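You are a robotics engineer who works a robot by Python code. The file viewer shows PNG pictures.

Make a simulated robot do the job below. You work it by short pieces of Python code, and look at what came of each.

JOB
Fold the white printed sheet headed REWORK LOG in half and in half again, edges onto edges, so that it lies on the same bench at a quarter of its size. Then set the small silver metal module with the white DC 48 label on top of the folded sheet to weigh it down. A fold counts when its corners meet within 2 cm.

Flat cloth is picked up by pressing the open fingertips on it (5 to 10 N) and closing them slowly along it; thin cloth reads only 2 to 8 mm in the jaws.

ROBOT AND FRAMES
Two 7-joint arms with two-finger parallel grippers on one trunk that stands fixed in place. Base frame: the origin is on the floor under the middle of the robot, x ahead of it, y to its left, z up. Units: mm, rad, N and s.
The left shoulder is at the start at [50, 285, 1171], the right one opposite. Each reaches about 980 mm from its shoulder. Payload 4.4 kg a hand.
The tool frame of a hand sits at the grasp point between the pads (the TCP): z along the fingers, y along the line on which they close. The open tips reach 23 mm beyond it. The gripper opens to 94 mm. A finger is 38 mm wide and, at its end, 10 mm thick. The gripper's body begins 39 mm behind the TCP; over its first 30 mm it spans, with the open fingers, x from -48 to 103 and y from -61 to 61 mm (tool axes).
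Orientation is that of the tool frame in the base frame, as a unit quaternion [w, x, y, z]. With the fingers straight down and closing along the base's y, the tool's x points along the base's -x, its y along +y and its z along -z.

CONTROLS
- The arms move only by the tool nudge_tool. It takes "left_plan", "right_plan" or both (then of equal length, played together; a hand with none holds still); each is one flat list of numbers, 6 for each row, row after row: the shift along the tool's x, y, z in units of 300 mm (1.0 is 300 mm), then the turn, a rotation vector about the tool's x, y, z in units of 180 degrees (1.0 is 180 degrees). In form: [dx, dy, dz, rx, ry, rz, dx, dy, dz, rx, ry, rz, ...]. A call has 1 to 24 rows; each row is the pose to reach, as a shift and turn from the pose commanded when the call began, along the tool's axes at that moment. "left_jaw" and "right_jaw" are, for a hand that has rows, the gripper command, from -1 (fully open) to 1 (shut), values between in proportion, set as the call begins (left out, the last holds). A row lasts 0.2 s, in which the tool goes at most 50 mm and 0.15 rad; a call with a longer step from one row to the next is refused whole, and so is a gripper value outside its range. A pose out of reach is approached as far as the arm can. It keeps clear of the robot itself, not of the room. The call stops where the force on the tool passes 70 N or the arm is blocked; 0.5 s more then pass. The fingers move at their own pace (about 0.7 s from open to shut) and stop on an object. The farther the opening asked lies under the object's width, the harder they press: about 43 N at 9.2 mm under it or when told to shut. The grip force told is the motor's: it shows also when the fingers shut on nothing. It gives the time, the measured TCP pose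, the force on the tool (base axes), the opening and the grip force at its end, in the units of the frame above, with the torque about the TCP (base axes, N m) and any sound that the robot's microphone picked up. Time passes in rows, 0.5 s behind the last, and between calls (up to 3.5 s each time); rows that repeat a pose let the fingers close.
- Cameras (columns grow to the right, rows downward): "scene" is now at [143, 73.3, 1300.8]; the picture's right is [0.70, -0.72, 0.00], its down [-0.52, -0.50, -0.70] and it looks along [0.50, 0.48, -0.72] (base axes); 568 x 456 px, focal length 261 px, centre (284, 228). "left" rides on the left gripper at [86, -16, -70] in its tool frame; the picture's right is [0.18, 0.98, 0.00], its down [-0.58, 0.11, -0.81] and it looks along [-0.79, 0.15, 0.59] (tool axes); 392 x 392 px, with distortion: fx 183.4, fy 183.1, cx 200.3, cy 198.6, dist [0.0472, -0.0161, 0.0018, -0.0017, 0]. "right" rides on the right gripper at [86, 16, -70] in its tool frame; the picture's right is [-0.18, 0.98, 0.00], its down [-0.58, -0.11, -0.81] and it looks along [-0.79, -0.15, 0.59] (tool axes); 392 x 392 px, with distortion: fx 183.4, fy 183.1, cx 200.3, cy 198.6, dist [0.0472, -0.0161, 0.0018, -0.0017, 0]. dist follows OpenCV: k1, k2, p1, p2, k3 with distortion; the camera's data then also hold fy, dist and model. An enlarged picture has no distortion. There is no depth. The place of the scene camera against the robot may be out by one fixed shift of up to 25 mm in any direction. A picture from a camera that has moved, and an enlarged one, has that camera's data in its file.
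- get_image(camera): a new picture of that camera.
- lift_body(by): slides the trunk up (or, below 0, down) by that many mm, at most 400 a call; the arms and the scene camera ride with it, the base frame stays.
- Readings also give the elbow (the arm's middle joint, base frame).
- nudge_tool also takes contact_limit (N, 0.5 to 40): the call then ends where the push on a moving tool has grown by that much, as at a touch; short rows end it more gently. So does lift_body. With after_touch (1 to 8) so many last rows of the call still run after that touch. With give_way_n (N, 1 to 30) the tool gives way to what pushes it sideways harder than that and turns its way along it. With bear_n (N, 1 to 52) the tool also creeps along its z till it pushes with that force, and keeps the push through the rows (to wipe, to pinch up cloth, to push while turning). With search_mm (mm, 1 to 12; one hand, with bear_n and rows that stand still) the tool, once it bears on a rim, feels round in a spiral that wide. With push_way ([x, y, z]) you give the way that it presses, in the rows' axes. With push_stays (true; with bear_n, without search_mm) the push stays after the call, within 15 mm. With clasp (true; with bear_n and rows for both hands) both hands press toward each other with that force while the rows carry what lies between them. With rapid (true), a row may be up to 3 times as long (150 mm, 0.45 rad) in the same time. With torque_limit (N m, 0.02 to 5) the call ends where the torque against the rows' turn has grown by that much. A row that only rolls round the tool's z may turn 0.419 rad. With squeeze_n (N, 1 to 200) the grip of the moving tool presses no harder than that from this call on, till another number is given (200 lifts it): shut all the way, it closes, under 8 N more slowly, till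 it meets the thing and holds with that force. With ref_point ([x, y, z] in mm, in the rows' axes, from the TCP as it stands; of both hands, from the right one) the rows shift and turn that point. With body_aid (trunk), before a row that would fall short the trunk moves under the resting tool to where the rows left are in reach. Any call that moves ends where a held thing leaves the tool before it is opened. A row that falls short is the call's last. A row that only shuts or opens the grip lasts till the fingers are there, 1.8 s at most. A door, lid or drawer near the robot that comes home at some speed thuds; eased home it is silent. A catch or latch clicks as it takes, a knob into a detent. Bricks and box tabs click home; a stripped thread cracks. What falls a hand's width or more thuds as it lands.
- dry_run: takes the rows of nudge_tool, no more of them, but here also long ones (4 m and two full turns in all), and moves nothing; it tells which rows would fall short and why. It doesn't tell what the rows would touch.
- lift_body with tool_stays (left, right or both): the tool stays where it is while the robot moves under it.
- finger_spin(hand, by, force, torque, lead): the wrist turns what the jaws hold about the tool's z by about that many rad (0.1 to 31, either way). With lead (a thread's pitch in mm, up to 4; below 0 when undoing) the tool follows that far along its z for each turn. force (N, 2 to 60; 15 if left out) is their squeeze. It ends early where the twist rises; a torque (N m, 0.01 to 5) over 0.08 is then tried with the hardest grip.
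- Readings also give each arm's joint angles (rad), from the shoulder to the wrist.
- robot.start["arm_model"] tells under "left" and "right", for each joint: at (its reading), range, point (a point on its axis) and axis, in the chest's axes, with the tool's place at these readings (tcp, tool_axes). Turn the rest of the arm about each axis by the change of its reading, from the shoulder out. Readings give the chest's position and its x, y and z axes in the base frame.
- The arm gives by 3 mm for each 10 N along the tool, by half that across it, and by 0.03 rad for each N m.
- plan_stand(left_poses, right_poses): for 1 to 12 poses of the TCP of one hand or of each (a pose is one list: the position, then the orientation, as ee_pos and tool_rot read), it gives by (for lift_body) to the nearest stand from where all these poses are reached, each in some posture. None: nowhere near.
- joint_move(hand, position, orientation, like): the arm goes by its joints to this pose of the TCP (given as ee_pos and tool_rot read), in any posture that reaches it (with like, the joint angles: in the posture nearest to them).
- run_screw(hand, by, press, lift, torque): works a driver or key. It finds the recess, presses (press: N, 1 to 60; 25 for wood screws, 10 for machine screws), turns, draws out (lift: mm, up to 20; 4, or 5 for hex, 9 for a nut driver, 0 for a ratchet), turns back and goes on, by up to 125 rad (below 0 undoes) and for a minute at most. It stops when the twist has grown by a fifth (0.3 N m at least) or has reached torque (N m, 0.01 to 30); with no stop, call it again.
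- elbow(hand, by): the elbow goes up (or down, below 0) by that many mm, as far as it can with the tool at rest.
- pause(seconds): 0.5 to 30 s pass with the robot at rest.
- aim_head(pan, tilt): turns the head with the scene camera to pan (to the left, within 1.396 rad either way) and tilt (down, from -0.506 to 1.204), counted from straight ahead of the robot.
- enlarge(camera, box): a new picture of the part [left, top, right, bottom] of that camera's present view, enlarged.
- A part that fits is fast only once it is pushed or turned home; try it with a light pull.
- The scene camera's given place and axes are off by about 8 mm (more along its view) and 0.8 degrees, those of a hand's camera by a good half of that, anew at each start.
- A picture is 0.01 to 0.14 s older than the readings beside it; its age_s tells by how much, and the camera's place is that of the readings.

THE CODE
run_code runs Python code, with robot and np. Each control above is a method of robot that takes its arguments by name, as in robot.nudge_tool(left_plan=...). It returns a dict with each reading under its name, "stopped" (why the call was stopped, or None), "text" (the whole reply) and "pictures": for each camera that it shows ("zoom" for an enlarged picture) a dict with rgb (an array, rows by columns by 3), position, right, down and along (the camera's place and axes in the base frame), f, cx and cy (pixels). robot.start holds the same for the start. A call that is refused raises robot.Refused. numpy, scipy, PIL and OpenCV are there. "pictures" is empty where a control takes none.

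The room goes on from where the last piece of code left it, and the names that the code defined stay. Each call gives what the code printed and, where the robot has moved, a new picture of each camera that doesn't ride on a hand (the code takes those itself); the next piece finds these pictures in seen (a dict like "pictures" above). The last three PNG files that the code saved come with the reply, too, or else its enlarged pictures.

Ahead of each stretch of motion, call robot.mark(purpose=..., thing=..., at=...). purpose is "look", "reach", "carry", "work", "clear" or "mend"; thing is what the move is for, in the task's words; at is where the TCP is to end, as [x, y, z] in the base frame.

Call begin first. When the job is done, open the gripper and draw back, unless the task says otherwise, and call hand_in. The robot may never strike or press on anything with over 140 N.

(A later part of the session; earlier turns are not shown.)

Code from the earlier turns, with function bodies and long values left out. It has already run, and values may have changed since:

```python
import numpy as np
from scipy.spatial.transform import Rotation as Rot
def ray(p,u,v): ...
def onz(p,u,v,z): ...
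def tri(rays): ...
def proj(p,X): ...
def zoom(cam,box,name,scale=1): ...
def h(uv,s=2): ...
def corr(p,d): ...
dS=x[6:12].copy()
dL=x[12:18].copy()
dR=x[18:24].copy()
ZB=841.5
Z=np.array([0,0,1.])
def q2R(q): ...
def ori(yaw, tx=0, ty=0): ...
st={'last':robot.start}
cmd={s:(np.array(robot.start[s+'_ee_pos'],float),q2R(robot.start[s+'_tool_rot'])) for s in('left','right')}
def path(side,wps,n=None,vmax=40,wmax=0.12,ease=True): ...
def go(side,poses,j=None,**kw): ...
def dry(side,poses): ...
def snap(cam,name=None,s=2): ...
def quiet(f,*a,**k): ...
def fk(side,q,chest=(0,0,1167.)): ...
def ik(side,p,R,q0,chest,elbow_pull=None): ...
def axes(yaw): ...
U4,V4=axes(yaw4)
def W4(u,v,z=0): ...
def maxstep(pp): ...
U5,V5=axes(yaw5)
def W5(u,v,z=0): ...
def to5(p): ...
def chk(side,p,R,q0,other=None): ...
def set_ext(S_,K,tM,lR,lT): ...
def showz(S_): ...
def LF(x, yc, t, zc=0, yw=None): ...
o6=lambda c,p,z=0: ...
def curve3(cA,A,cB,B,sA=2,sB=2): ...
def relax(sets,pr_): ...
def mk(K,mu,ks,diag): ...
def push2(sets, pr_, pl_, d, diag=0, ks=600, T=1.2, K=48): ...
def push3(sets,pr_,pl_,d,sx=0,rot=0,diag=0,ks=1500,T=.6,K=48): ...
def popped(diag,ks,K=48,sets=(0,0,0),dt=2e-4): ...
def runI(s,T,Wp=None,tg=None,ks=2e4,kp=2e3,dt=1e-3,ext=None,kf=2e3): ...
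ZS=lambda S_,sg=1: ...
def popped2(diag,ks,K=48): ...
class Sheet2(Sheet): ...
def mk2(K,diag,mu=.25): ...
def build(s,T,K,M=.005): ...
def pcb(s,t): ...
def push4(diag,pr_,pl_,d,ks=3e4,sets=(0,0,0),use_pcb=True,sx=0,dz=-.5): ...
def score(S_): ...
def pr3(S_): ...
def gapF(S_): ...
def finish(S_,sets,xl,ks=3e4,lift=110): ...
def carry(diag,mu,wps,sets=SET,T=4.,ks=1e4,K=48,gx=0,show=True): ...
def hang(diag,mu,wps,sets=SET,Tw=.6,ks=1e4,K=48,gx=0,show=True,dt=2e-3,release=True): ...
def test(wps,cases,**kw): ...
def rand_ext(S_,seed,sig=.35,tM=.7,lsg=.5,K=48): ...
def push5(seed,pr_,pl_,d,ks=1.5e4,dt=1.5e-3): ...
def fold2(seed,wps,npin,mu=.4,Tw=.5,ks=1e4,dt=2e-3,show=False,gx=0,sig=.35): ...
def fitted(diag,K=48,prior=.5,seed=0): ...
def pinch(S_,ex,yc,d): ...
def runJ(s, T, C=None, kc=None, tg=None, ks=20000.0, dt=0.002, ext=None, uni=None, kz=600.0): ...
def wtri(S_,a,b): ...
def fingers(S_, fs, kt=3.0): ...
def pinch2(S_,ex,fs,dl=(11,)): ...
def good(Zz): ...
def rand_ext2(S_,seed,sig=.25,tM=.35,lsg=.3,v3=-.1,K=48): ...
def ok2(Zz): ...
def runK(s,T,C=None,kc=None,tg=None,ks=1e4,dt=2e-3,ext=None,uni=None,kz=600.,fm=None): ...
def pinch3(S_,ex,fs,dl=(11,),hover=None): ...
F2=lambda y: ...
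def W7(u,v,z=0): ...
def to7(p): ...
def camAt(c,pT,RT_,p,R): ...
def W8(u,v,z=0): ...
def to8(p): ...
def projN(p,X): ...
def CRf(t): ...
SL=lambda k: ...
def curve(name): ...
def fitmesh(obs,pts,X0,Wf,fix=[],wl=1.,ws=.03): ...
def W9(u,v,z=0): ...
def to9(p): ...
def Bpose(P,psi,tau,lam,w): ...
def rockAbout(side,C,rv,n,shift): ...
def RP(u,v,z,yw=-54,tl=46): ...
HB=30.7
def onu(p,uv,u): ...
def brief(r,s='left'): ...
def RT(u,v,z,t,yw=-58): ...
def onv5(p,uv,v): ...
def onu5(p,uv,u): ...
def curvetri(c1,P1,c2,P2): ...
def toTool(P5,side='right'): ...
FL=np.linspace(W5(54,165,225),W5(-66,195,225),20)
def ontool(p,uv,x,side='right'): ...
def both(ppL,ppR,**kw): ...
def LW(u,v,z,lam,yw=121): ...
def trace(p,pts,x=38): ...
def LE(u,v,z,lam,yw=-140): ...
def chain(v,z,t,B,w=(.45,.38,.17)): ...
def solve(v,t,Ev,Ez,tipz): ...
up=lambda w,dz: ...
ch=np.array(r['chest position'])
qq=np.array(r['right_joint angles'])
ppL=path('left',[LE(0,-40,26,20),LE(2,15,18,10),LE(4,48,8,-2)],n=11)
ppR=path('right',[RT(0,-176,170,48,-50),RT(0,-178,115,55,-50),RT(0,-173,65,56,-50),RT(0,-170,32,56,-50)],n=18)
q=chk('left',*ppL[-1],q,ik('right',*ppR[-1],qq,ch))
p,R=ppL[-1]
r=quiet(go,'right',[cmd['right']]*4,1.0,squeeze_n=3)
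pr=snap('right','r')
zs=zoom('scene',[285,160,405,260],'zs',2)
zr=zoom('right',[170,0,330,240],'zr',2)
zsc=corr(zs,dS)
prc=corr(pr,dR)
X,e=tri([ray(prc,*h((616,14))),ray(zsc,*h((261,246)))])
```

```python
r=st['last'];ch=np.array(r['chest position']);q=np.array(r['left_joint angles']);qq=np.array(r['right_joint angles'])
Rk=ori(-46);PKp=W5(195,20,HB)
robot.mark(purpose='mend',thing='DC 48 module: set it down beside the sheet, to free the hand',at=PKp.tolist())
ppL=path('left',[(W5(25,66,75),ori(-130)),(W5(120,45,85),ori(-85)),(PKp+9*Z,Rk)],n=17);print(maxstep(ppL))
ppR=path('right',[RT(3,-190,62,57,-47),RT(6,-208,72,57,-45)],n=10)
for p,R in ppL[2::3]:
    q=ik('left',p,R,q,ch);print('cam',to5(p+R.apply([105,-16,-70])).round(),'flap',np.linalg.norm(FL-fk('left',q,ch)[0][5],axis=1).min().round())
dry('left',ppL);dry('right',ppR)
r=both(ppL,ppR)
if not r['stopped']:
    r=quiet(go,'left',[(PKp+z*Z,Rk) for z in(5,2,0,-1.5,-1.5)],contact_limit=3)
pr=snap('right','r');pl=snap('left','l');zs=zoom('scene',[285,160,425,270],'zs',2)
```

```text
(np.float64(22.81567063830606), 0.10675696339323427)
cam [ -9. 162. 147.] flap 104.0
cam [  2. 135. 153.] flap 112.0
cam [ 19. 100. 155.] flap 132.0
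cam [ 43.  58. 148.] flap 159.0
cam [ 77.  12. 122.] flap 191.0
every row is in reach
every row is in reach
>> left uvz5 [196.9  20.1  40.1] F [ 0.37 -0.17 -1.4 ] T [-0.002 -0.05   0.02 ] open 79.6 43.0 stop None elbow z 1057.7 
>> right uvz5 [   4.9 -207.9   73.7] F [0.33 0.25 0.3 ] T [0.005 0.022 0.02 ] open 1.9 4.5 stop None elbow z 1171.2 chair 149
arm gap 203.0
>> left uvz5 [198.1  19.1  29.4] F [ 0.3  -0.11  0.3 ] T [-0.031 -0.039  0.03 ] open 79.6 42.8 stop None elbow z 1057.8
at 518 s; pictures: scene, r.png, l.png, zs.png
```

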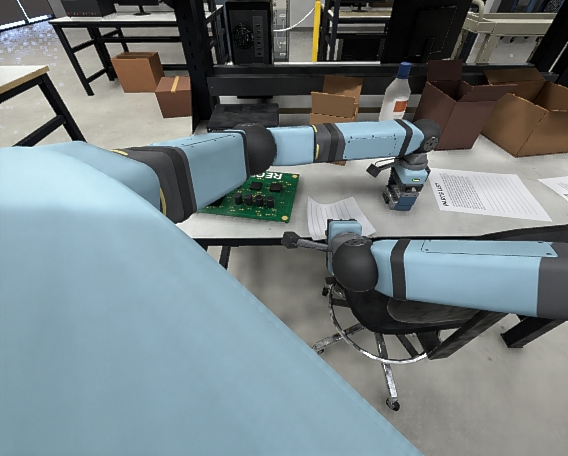

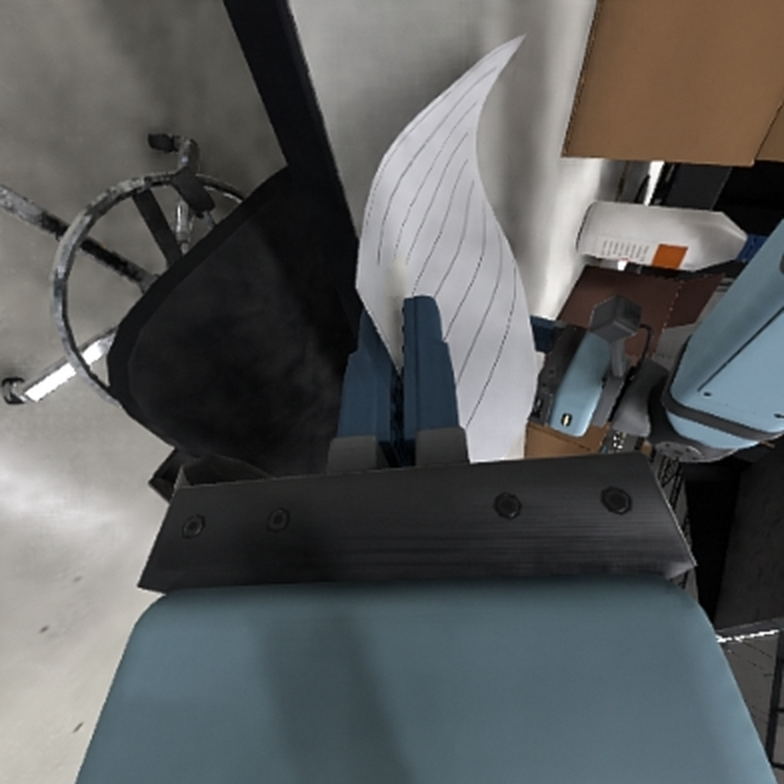

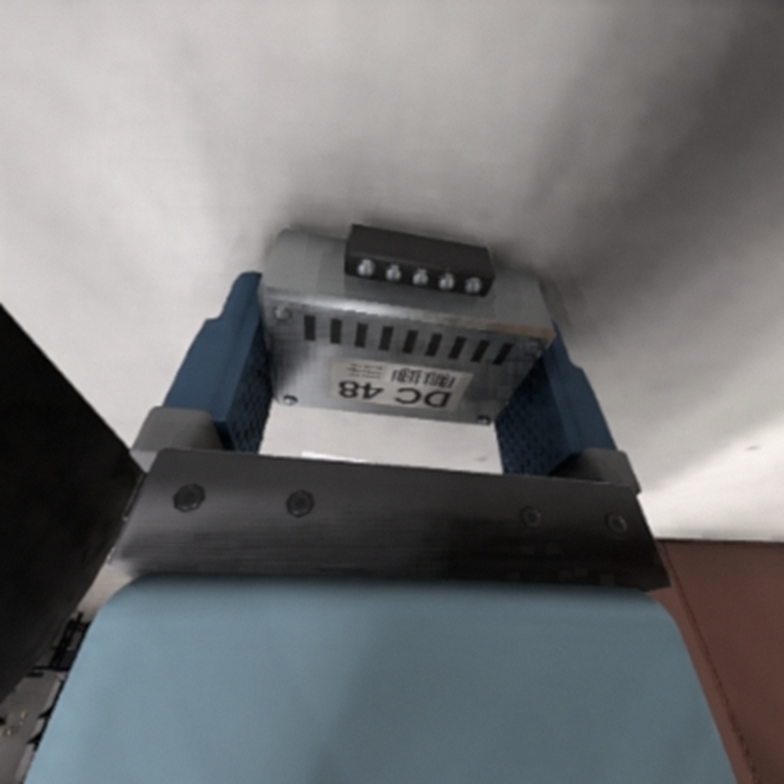

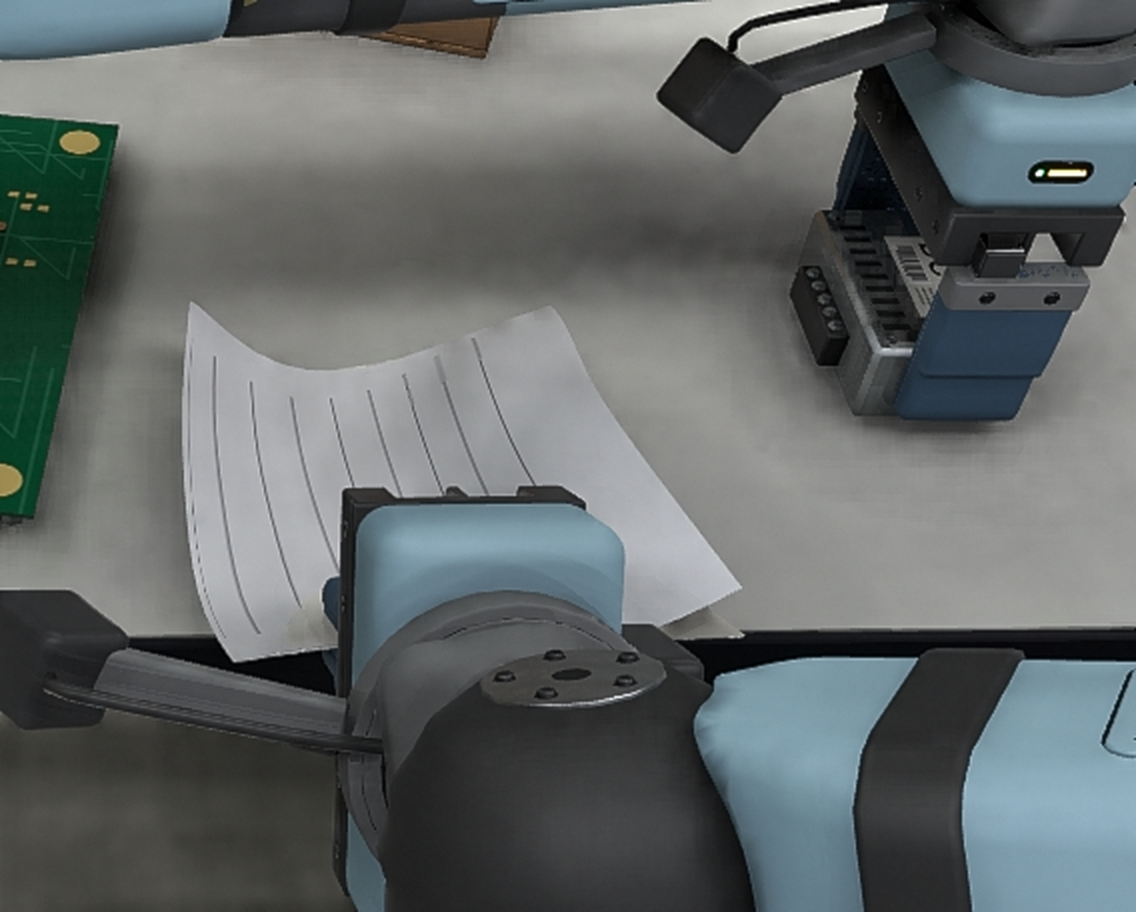

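```python
PKgrip=(np.array(r['left_ee_pos']),Rk)
robot.mark(purpose='clear',thing='DC 48 module',at=W5(190,18,82).tolist())
p0=cmd['left'][0]
r=quiet(go,'left',[(p0+1*Z,Rk)]*2+[(p0+z*Z,Rk) for z in(10,28,46)]+[(W5(185,17,88),Rk)],-1.0)
prc=corr(pr,dR);zsc=corr(zs,dS)
for n,a,b in[('far crease',(525,33),(190,301)),('near crease',(355,288),(233,662)),('l2 far',(491,72),(215,356)),('l3 far',(475,105),(251,382)),('l4 far',(468,131),(292,398)),('l5 far',(469,158),(331,399)),('l6 far',(472,180),(369,390)),('l2 near',(380,268),(259,633))]:
    X,e=tri([ray(prc,*h(a)),ray(zsc,*h(b))]);print(n,to5(X).round(0),e)
pl=snap('left','l')
```

```text
>> left uvz5 [186.9  16.5  87.2] F [-0.19 -0.87 -0.5 ] T [-0.045  0.024 -0.01 ] open 93.9 0.1 stop None elbow z 1078.0 
far crease [-47.  -3.  22.] [0.8, 0.8]
near crease [ -35. -219.   77.] [2.5, 2.5]
l2 far [-37. -21.  13.] [2.1, 2.1]
l3 far [-24. -26.   7.] [2.3, 2.3]
l4 far [-11. -28.   2.] [1.1, 1.1]
l5 far [  2. -30.   5.] [1.3, 1.3]
l6 far [ 15. -26.   5.] [1.9, 1.9]
l2 near [ -27. -199.   67.] [2.5, 2.5]
at 519 s; pictures: scene, l.png
```

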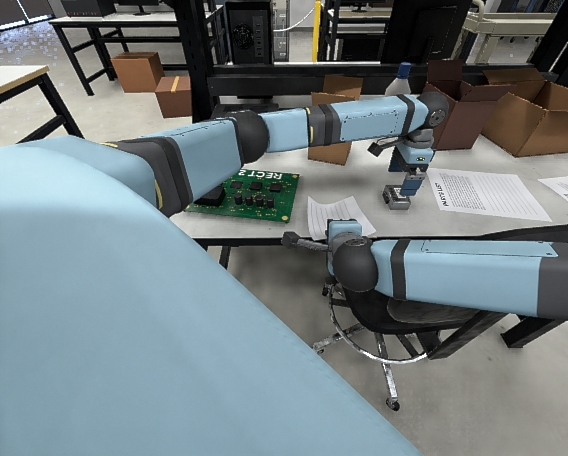

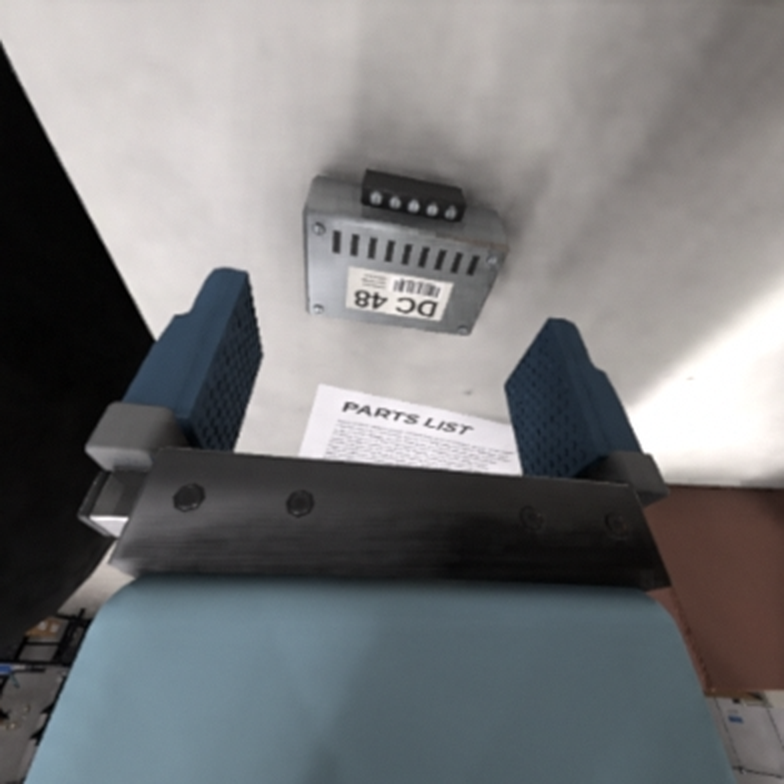

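```python
ywS=-46;US,VS=axes(ywS)
def LP(u,v,z,lam,w=93.8):
    R=Rot.from_rotvec(np.radians(-lam)*US)*ori(ywS)
    return (W5(u,v,z)-R.apply([0,w/2+8,23]),R)
r=st['last'];ch=np.array(r['chest position']);q=np.array(r['left_joint angles']);qq=np.array(r['right_joint angles'])
robot.mark(purpose='reach',thing='REWORK LOG sheet: pin its far half',at=LP(12,-56,1,22)[0].tolist())
ppL=path('left',[LP(90,5,78,14),LP(14,-50,42,22)],vmax=24)
chk('left',*ppL[-1],q,qq);chk('left',*LP(12,-56,1,22),q,ik('right',*RT(6,-180,25,57,-45),qq,ch))
dry('left',ppL+[LP(12,-56,1,22)])
r=quiet(go,'left',ppL);brief(r,'right')
pl=snap('left','l');pr=snap('right','r')
```

```text
[ 18. -92.  84.] err 0.0 chair 228.0 arms 234.0 q [ 1.06  0.93 -1.15  1.73  1.66 -1.64 -0.06] wrist [ 12. -32. 234.]
[ 16. -98.  43.] err 0.0 chair 218.0 arms 219.0 q [ 1.01  0.93 -1.18  1.72  1.62 -1.58 -0.08] wrist [ 10. -38. 193.]
every row is in reach
>> left uvz5 [ 16.8 -92.8  84.4] F [-1.11 -0.26 -0.4 ] T [-0.003 -0.036  0.01 ] open 93.9 0.1 stop None elbow z 1053.1 
>> right uvz5 [   4.8 -207.9   73.6] F [-0.11  0.34 -1.  ] T [-0.008  0.006 -0.01 ] open 1.9 3.9 stop None elbow z 1168.5 chair 149
at 522 s; pictures: scene, l.png, r.png
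```

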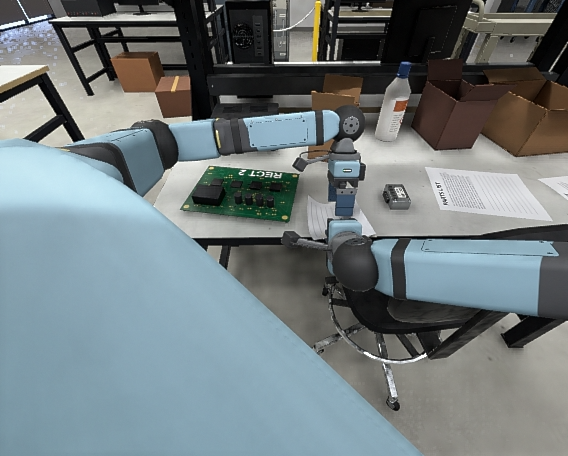

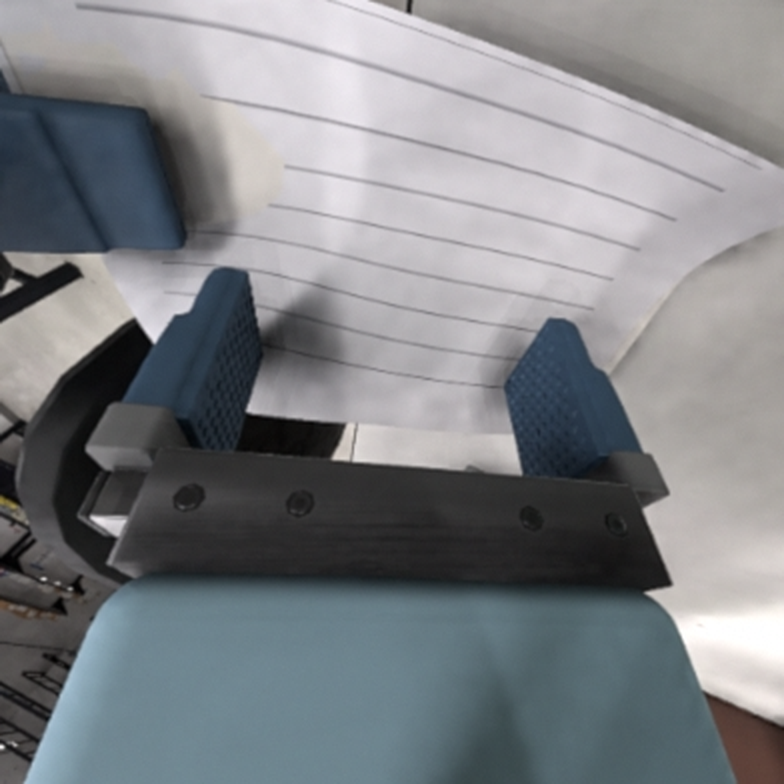

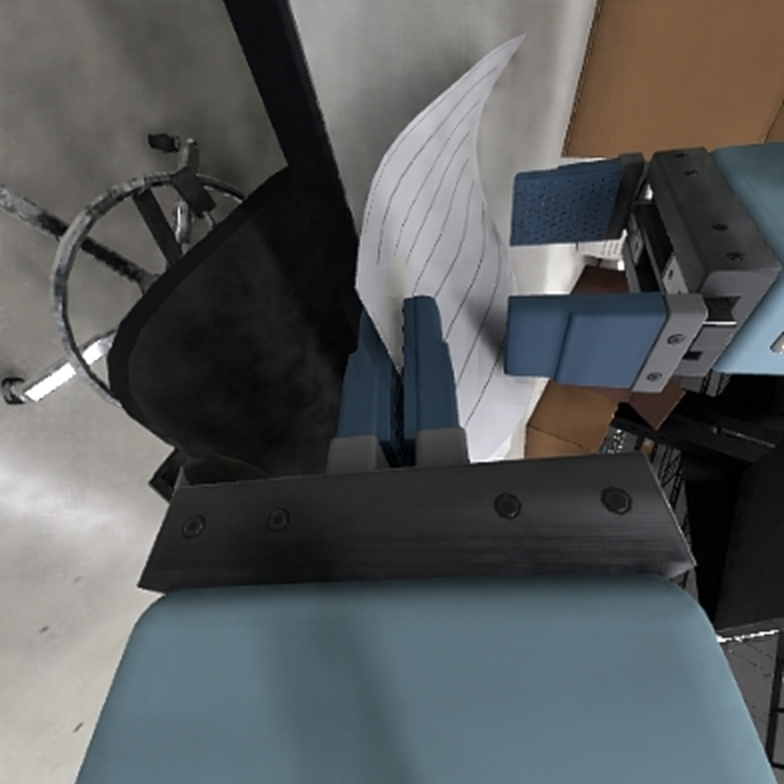

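```python
import linecache
import inspect
print(W5(0,0,0),W4(0,0,0),U5,V5,U4,V4,ZB)
```

```text
[613.98824841 389.14089436 841.5       ] [613.98824841 389.14089436 841.5       ] [ 0.62932039 -0.77714596  0.        ] [0.77714596 0.62932039 0.        ] [ 0.80901699 -0.58778525  0.        ] [0.58778525 0.80901699 0.        ] 841.5
at 522 s; pictures: none, as the robot has not moved
```

```python
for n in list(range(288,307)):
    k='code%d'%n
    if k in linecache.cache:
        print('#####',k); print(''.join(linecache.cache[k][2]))
pl=snap('left','l');pr=snap('right','r');zs=zoom('scene',[285,160,425,270],'zs',2)
```

```text
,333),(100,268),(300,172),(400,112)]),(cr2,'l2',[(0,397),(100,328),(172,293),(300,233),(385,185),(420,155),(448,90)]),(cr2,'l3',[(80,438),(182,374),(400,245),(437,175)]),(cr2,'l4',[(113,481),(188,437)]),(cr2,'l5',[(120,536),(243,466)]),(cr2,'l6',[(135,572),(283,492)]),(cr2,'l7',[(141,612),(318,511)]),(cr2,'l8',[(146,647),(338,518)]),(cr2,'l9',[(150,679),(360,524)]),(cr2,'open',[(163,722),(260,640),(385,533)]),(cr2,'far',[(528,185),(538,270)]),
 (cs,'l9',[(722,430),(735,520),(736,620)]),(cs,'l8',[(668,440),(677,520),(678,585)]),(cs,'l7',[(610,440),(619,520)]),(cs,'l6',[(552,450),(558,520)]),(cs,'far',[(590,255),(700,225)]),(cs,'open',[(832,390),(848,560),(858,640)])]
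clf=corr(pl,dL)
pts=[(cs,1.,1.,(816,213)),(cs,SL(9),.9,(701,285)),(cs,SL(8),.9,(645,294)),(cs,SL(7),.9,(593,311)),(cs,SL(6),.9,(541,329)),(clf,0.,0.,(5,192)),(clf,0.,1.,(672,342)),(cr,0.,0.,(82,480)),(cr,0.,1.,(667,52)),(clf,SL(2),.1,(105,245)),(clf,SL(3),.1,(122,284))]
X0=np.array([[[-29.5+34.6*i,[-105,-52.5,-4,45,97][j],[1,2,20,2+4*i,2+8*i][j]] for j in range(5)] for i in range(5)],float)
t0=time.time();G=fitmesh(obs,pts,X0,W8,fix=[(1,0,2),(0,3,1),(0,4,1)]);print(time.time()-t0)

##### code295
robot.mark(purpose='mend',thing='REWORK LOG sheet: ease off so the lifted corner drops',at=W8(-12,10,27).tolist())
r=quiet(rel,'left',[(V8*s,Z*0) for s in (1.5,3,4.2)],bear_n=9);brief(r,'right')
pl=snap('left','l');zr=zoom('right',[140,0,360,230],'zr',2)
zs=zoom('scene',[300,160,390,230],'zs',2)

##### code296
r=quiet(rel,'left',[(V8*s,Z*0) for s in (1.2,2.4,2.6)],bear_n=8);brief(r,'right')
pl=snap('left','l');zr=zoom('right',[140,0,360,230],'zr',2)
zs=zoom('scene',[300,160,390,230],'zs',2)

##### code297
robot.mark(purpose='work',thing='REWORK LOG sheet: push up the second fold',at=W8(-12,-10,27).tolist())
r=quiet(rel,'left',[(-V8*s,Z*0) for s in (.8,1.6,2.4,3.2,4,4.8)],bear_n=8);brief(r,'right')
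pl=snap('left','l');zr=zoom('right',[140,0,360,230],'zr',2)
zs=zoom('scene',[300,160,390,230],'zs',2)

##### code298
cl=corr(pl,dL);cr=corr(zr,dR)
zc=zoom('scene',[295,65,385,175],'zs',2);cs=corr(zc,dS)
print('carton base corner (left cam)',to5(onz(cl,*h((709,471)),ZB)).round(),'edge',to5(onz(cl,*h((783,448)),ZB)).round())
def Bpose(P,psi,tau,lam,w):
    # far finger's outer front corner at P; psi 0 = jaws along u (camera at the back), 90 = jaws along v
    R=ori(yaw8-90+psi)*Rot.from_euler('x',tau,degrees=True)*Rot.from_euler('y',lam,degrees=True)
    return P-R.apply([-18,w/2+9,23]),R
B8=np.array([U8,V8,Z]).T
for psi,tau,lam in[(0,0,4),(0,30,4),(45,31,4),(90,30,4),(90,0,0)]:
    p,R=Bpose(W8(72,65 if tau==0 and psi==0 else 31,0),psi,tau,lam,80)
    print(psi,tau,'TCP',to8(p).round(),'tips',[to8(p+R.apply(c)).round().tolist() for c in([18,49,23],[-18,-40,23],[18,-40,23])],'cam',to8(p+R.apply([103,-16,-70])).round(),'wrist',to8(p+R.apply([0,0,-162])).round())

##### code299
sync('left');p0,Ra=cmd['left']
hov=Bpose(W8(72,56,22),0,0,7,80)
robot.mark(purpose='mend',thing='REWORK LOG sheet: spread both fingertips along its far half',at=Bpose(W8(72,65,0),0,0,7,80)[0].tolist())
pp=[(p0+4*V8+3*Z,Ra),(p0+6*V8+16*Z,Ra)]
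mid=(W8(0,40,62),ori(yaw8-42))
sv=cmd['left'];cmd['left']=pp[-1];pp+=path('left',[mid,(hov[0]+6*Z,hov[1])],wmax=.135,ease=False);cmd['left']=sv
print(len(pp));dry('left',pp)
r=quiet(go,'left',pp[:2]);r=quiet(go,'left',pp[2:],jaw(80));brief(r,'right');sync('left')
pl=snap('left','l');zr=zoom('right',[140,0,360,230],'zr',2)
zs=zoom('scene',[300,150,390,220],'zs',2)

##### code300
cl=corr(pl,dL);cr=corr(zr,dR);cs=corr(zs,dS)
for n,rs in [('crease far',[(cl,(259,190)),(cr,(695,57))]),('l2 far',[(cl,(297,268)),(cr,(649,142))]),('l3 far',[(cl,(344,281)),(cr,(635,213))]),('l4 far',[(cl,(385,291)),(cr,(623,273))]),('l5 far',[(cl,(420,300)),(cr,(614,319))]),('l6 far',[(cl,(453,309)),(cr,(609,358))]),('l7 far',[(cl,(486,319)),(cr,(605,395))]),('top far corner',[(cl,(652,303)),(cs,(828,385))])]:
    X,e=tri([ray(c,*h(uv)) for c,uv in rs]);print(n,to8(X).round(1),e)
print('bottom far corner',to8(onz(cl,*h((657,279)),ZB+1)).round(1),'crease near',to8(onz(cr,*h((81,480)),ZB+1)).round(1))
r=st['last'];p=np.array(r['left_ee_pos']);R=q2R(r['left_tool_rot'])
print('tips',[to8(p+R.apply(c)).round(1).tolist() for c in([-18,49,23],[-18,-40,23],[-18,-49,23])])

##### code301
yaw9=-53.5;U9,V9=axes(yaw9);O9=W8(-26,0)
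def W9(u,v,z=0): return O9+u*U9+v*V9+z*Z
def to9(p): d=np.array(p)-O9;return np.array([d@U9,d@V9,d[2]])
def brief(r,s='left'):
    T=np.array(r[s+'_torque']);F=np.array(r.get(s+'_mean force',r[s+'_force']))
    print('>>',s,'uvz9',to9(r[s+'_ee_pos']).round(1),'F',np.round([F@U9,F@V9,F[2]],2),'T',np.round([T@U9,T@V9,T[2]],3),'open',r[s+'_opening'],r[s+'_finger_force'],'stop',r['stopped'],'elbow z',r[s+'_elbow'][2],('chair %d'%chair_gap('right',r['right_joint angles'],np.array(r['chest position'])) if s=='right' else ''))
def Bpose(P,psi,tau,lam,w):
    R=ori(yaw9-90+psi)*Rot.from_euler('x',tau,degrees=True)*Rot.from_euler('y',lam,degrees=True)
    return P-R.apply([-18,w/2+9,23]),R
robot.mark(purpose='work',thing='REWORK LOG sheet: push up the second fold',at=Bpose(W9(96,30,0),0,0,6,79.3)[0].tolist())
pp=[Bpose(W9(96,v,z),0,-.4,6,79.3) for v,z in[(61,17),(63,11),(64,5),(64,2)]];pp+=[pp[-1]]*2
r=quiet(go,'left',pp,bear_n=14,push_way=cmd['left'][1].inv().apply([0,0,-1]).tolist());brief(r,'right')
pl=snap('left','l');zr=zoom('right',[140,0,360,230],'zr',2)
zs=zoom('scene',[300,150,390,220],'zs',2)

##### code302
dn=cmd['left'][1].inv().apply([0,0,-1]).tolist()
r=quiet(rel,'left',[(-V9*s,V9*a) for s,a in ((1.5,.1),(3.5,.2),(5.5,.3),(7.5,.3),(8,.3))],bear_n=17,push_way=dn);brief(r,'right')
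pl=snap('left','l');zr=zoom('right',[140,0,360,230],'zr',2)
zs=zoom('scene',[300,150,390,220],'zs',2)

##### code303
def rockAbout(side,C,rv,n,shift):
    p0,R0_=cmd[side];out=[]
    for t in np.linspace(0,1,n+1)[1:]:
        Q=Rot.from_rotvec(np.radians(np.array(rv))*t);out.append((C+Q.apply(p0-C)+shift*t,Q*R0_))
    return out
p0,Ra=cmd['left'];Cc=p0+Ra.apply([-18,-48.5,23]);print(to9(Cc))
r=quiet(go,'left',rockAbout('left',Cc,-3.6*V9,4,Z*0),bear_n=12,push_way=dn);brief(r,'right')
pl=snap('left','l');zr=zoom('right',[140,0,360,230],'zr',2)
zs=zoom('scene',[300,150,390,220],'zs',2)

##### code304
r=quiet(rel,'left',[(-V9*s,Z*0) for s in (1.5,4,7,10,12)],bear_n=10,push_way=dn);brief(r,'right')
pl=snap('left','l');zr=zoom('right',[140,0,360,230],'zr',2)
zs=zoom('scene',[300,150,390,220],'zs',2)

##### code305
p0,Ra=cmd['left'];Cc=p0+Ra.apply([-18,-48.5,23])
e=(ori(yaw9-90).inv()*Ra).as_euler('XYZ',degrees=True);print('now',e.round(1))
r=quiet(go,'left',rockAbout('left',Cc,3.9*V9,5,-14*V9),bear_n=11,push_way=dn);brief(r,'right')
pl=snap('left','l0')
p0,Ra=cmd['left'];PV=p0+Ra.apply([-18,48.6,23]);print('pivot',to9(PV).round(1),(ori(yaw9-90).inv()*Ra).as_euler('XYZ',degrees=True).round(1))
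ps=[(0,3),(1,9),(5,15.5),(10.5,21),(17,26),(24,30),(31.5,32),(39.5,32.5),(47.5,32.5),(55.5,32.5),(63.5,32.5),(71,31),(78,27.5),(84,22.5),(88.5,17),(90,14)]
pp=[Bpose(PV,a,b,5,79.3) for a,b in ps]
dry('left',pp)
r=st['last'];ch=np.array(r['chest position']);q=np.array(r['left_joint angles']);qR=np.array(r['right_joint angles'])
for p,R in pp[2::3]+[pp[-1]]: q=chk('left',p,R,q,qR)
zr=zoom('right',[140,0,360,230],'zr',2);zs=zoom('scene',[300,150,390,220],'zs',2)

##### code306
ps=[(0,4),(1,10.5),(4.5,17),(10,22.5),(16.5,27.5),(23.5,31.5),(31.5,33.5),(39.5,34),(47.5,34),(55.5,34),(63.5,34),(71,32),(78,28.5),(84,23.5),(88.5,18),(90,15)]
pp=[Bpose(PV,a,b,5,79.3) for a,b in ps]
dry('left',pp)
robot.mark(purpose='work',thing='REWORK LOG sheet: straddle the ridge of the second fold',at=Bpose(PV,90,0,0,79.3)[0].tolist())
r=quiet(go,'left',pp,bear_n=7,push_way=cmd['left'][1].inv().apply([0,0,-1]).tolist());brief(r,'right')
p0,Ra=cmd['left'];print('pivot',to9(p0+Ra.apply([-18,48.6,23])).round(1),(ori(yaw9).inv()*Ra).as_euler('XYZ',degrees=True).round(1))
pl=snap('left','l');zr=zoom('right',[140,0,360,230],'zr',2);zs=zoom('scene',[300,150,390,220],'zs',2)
at 522 s; pictures: l.png, r.png, zs.png
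```

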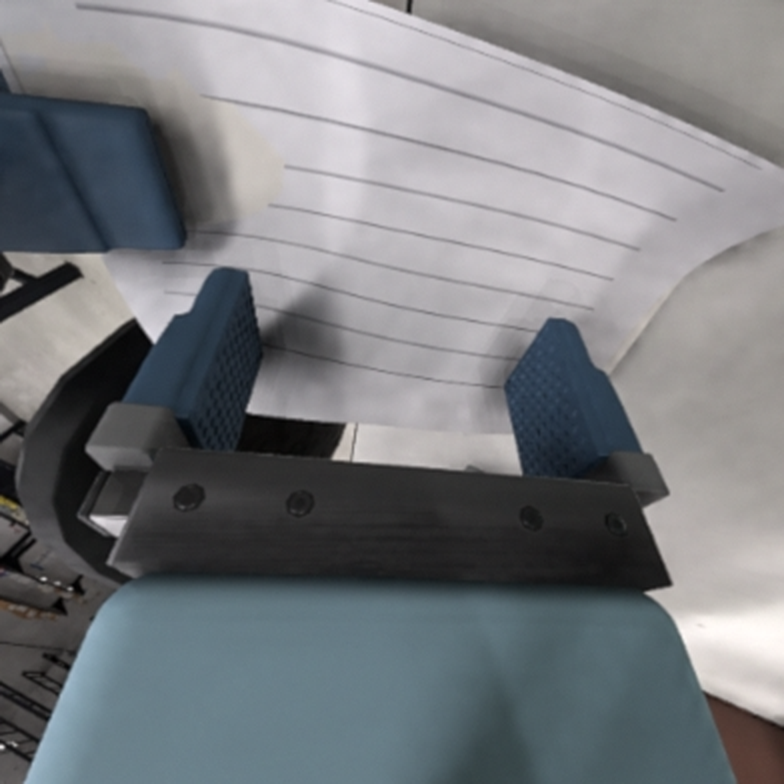

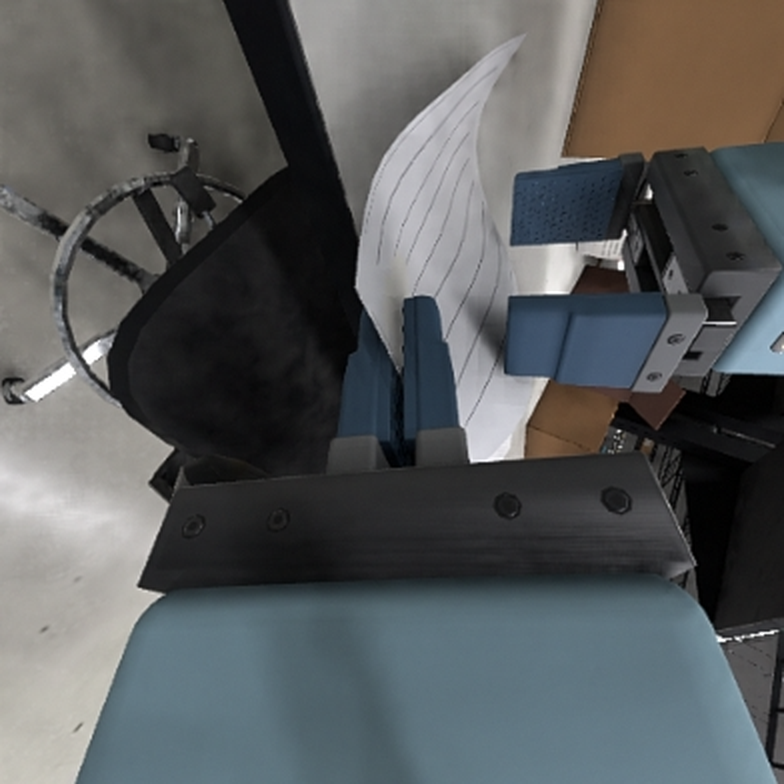

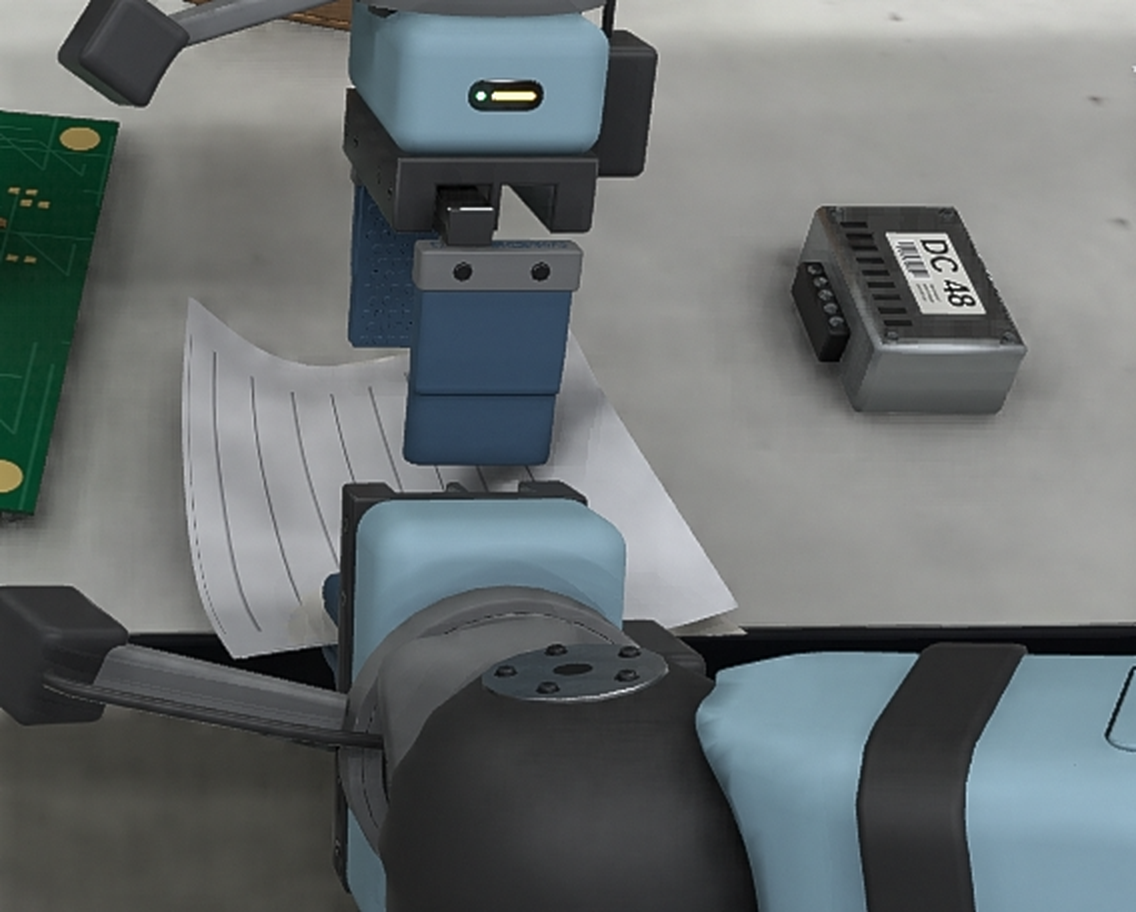

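```python
plc=corr(pl,dL);prc=corr(pr,dR);zsc=corr(zs,dS)
for n,a,b in[('l2 far',(722,190),(214,352)),('l3 far',(676,219),(252,377)),('l4 far',(639,249),(292,393)),('l5 far',(613,279),(331,395)),('l6 far',(592,309),(370,387)),('l2 near',(77,6),(259,630))]:
    X,e=tri([ray(plc,*h(a)),ray(zsc,*h(b))]);print(n,to5(X).round(1),e,(proj(prc,X)*2).round())
X,e=tri([ray(prc,*h((525,34))),ray(zsc,*h((190,297)))]);print('far crease',to5(X).round(1),e)
X,e=tri([ray(prc,*h((356,288))),ray(zsc,*h((233,658)))]);print('near crease',to5(X).round(1),e)
print('far edge',[to5(onz(plc,*h(uv),ZB+1)).round(1).tolist() for uv in[(783,227),(740,241),(692,268),(660,312),(612,372)]])
print('open edge',[[to5(onz(plc,*h(uv),ZB+z)).round().tolist() for z in (1,15,30)] for uv in[(245,415),(350,423),(505,435)]])
print('open near corner',[[to5(onz(zsc,*h(uv),ZB+z)).round().tolist() for z in (1,15,30,45)] for uv in[(738,607),(746,633),(572,335)]])
zr=zoom('right',[170,0,330,240],'zr',2)
brief(st['last'],'left');brief(st['last'],'right')
```

```text
l2 far [-39.6 -39.1  29. ] [0.3, 0.3] [508.  65.]
l3 far [-26.8 -39.4  19.5] [0.1, 0.1] [488.  99.]
l4 far [-13.3 -39.7  14. ] [0.2, 0.2] [478. 131.]
l5 far [ -0.6 -39.2  13.5] [0.3, 0.3] [477. 157.]
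l6 far [ 11.5 -38.3  17. ] [0.6, 0.6] [482. 179.]
l2 near [ -26.9 -195.1   66.2] [0.8, 0.8] [395. 257.]
far crease [-47.2  -3.1  22.1] [1.0, 1.0]
near crease [ -35.  -218.6   76.9] [2.4, 2.4]
far edge [[-31.7, -5.6, 1.0], [-23.7, -11.6, 1.0], [-10.5, -16.1, 1.0], [8.4, -11.4, 1.0], [43.7, -4.5, 1.0]]
open edge [[[281.0, -225.0, 1.0], [250.0, -212.0, 15.0], [216.0, -199.0, 30.0]], [[202.0, -120.0, 1.0], [177.0, -117.0, 15.0], [151.0, -114.0, 30.0]], [[124.0, -18.0, 1.0], [106.0, -25.0, 15.0], [88.0, -31.0, 30.0]]]
open near corner [[[123.0, -111.0, 1.0], [118.0, -125.0, 15.0], [112.0, -140.0, 30.0], [106.0, -154.0, 45.0]], [[124.0, -122.0, 1.0], [118.0, -135.0, 15.0], [113.0, -150.0, 30.0], [107.0, -164.0, 45.0]], [[85.0, 15.0, 1.0], [81.0, -2.0, 15.0], [76.0, -21.0, 30.0], [72.0, -39.0, 45.0]]]
>> left uvz5 [ 16.8 -92.8  84.4] F [-1.11 -0.26 -0.4 ] T [-0.003 -0.036  0.01 ] open 93.9 0.1 stop None elbow z 1053.1 
>> right uvz5 [   4.8 -207.9   73.6] F [-0.11  0.34 -1.  ] T [-0.008  0.006 -0.01 ] open 1.9 3.9 stop None elbow z 1168.5 chair 149
at 522 s; pictures: zr.png
```

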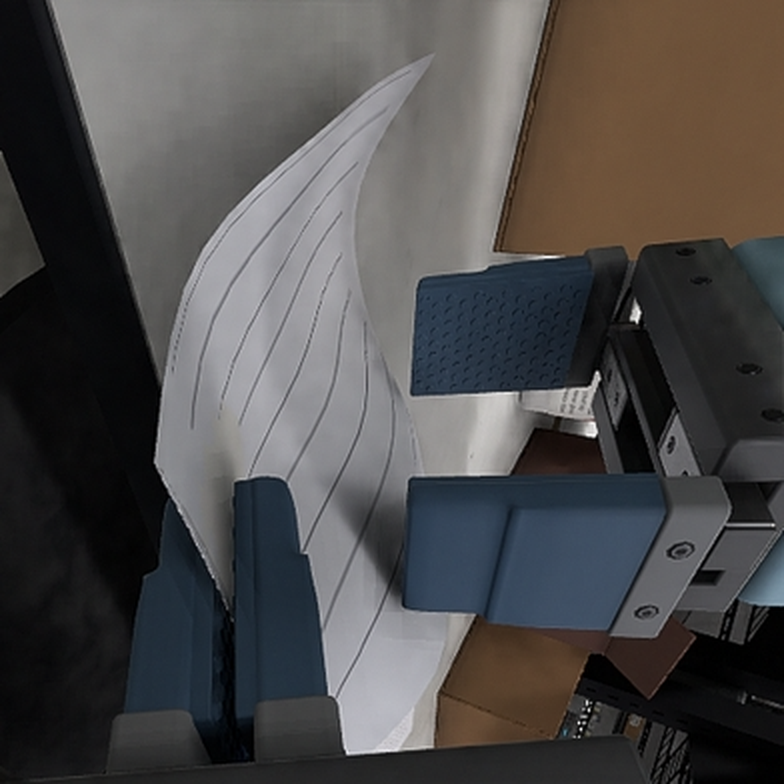

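```python
robot.mark(purpose='work',thing='REWORK LOG sheet: pin its far half for the second fold',at=LP(18,-52,1,22)[0].tolist())
ppL=path('left',[LP(18,-52,12,22)],n=7);ppR=path('right',[RT(5,-208,34,57,-45)],n=7)
r=both(ppL,ppR)
pl=snap('left','l');pr=snap('right','r');zs=zoom('scene',[285,160,425,270],'zs',2)
```

```text
>> left uvz5 [ 22.1 -94.2  54.6] F [ 0.51 -0.16 -1.2 ] T [0.028 0.003 0.   ] open 93.9 0.1 stop None elbow z 1048.5 
>> right uvz5 [   5.2 -208.4   35.8] F [ 0.06 -0.56  0.6 ] T [ 0.001 -0.014 -0.04 ] open 1.9 5.3 stop None elbow z 1160.7 chair 136
arm gap 238.0
at 524 s; pictures: scene, l.png, r.png, zs.png
```

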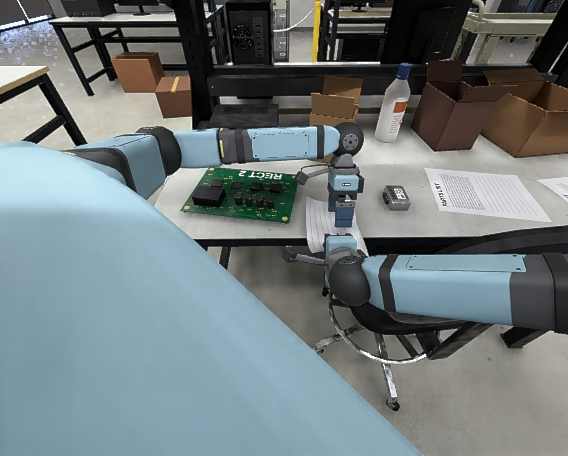

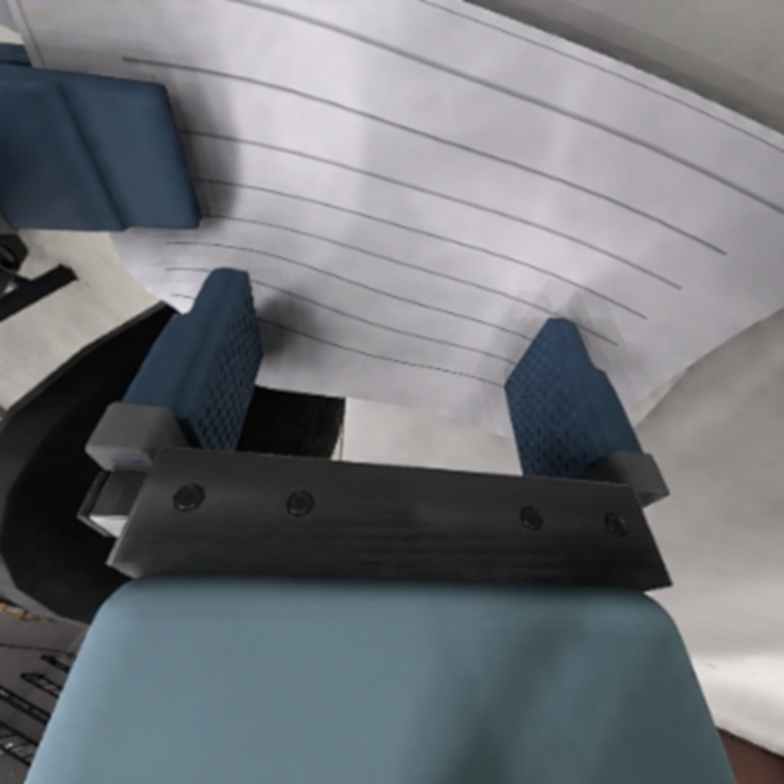

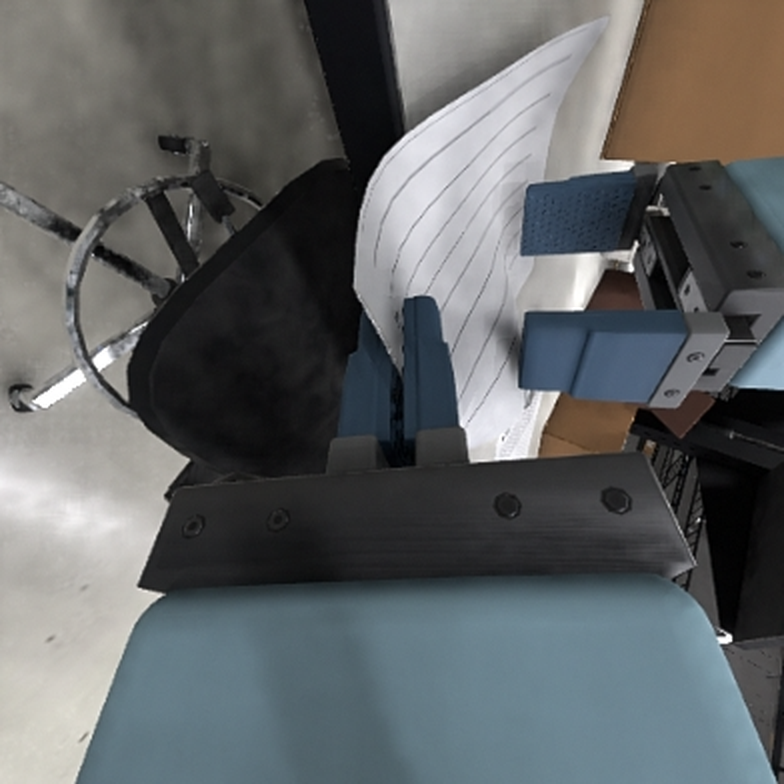

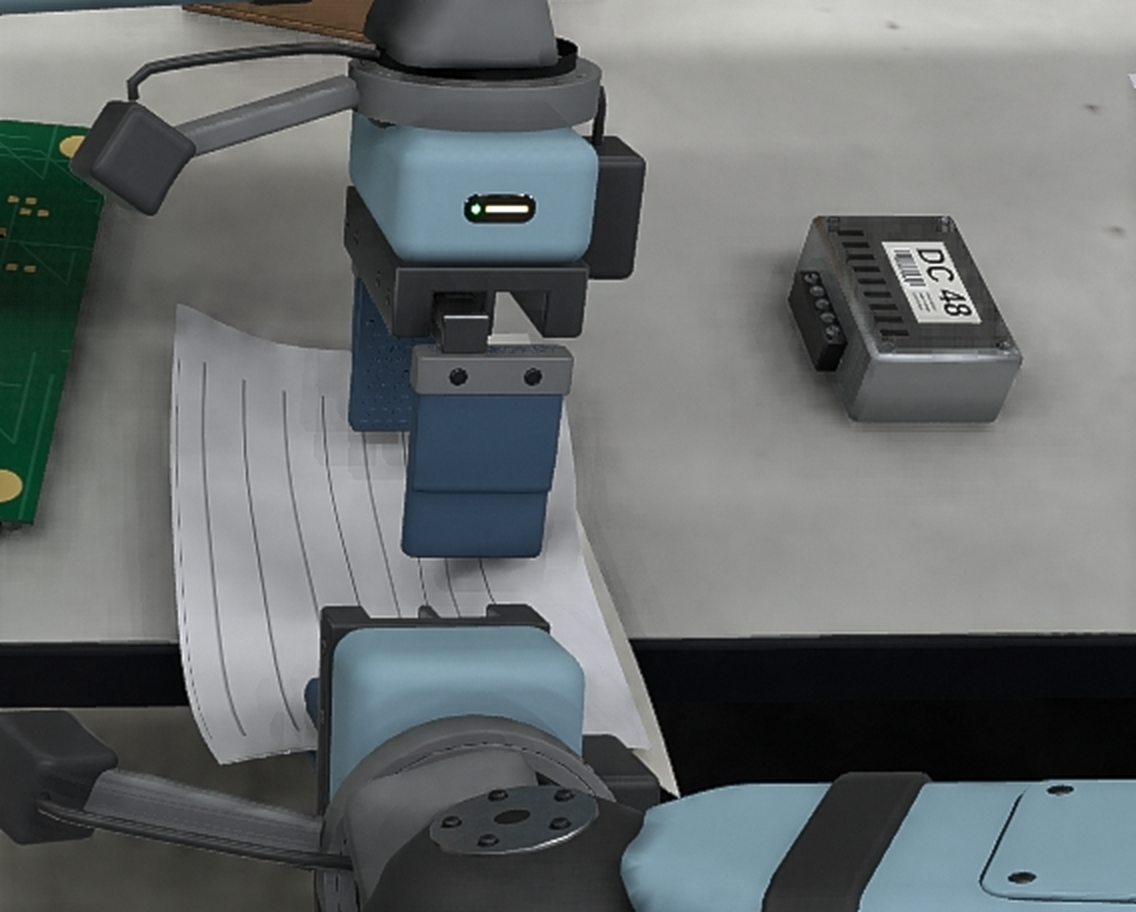

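```python
plc=corr(pl,dL);prc=corr(pr,dR);zsc=corr(zs,dS)
for n,a,b,c in[('l3 far',(726,253),(244,380),(550,92)),('l4 far',(682,288),(284,391),(536,126)),('l5 far',(647,317),(324,396),(530,155)),('l3 near',(124,59),(299,729),(393,266))]:
    X,e=tri([ray(plc,*h(a)),ray(zsc,*h(b))]);X2,e2=tri([ray(plc,*h(a)),ray(prc,*h(c))]);print(n,to5(X).round(1),e,'LR',to5(X2).round(1),e2)
for n,a,b in[('far crease',(608,17),(178,304)),('near crease',(355,290),(220,764)),('l2 far',(572,56),(204,362)),('l2 near',(376,266),(244,736))]:
    X,e=tri([ray(prc,*h(a)),ray(zsc,*h(b))]);print(n,to5(X).round(1),e)
for z in (1,5,10):
    print(z,'ends',[to5(onz(plc,*h(uv),ZB+z)).round(1).tolist() for uv in[(726,253),(682,288),(647,317),(617,344)]])
    print('  far edge',[to5(onz(plc,*h(uv),ZB+z)).round(1).tolist() for uv in[(783,308),(690,365),(636,426)]])
p,R=np.array(r['left_ee_pos']),q2R(r['left_tool_rot'])
for c in([18,55,23],[-18,55,23],[18,47,23]): print(to5(p+R.apply(c)).round(1),(proj(plc,p+R.apply(c))*2).round(),(proj(zsc,p+R.apply(c))*2).round(),(proj(prc,p+R.apply(c))*2).round())
zl=zoom('left',[230,100,392,230],'zl',2);zr=zoom('right',[170,0,330,240],'zr',2)
```

```text
l3 far [-29.5 -35.8  18.8] [0.7, 0.7] LR [-29.  -32.3  10.9] [1.1, 1.1]
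l4 far [-16.  -33.5  12.9] [0.9, 0.9] LR [-14.9 -30.6   5.5] [0.9, 0.9]
l5 far [ -2.8 -32.3  10.2] [1.4, 1.4] LR [ -1.8 -30.4   4.1] [0.6, 0.6]
l3 near [ -13.1 -192.9   29.2] [0.0, 0.0] LR [ -18.6 -191.1   26.9] [6.0, 6.0]
far crease [-51.9  -4.2  24.2] [0.2, 0.2]
near crease [ -34.6 -215.7   35.7] [2.4, 2.4]
l2 far [-41.9 -24.5  16.3] [0.3, 0.3]
l2 near [ -27.2 -195.1   24. ] [2.1, 2.1]
1 ends [[-24.8, -27.5, 1.0], [-12.1, -28.4, 1.0], [0.4, -28.9, 1.0], [13.9, -28.9, 1.0]]
  far edge [[-18.8, -3.5, 1.0], [9.0, -5.3, 1.0], [44.3, 4.2, 1.0]]
5 ends [[-26.0, -29.4, 5.0], [-13.7, -30.3, 5.0], [-1.6, -30.8, 5.0], [11.4, -30.8, 5.0]]
  far edge [[-20.2, -6.2, 5.0], [6.7, -7.9, 5.0], [40.8, 1.2, 5.0]]
10 ends [[-27.5, -31.9, 10.0], [-15.7, -32.7, 10.0], [-4.1, -33.2, 10.0], [8.4, -33.1, 10.0]]
  far edge [[-22.0, -9.6, 10.0], [3.8, -11.2, 10.0], [36.5, -2.5, 10.0]]
[  0.6 -53.4  12.7] [576. 304.] [333. 436.] [528. 177.]
[ 36.5 -50.4  12.8] [524. 376.] [443. 436.] [522. 241.]
[  1.3 -60.8  15.7] [552. 300.] [336. 444.] [528. 184.]
at 524 s; pictures: zl.png, zr.png
```

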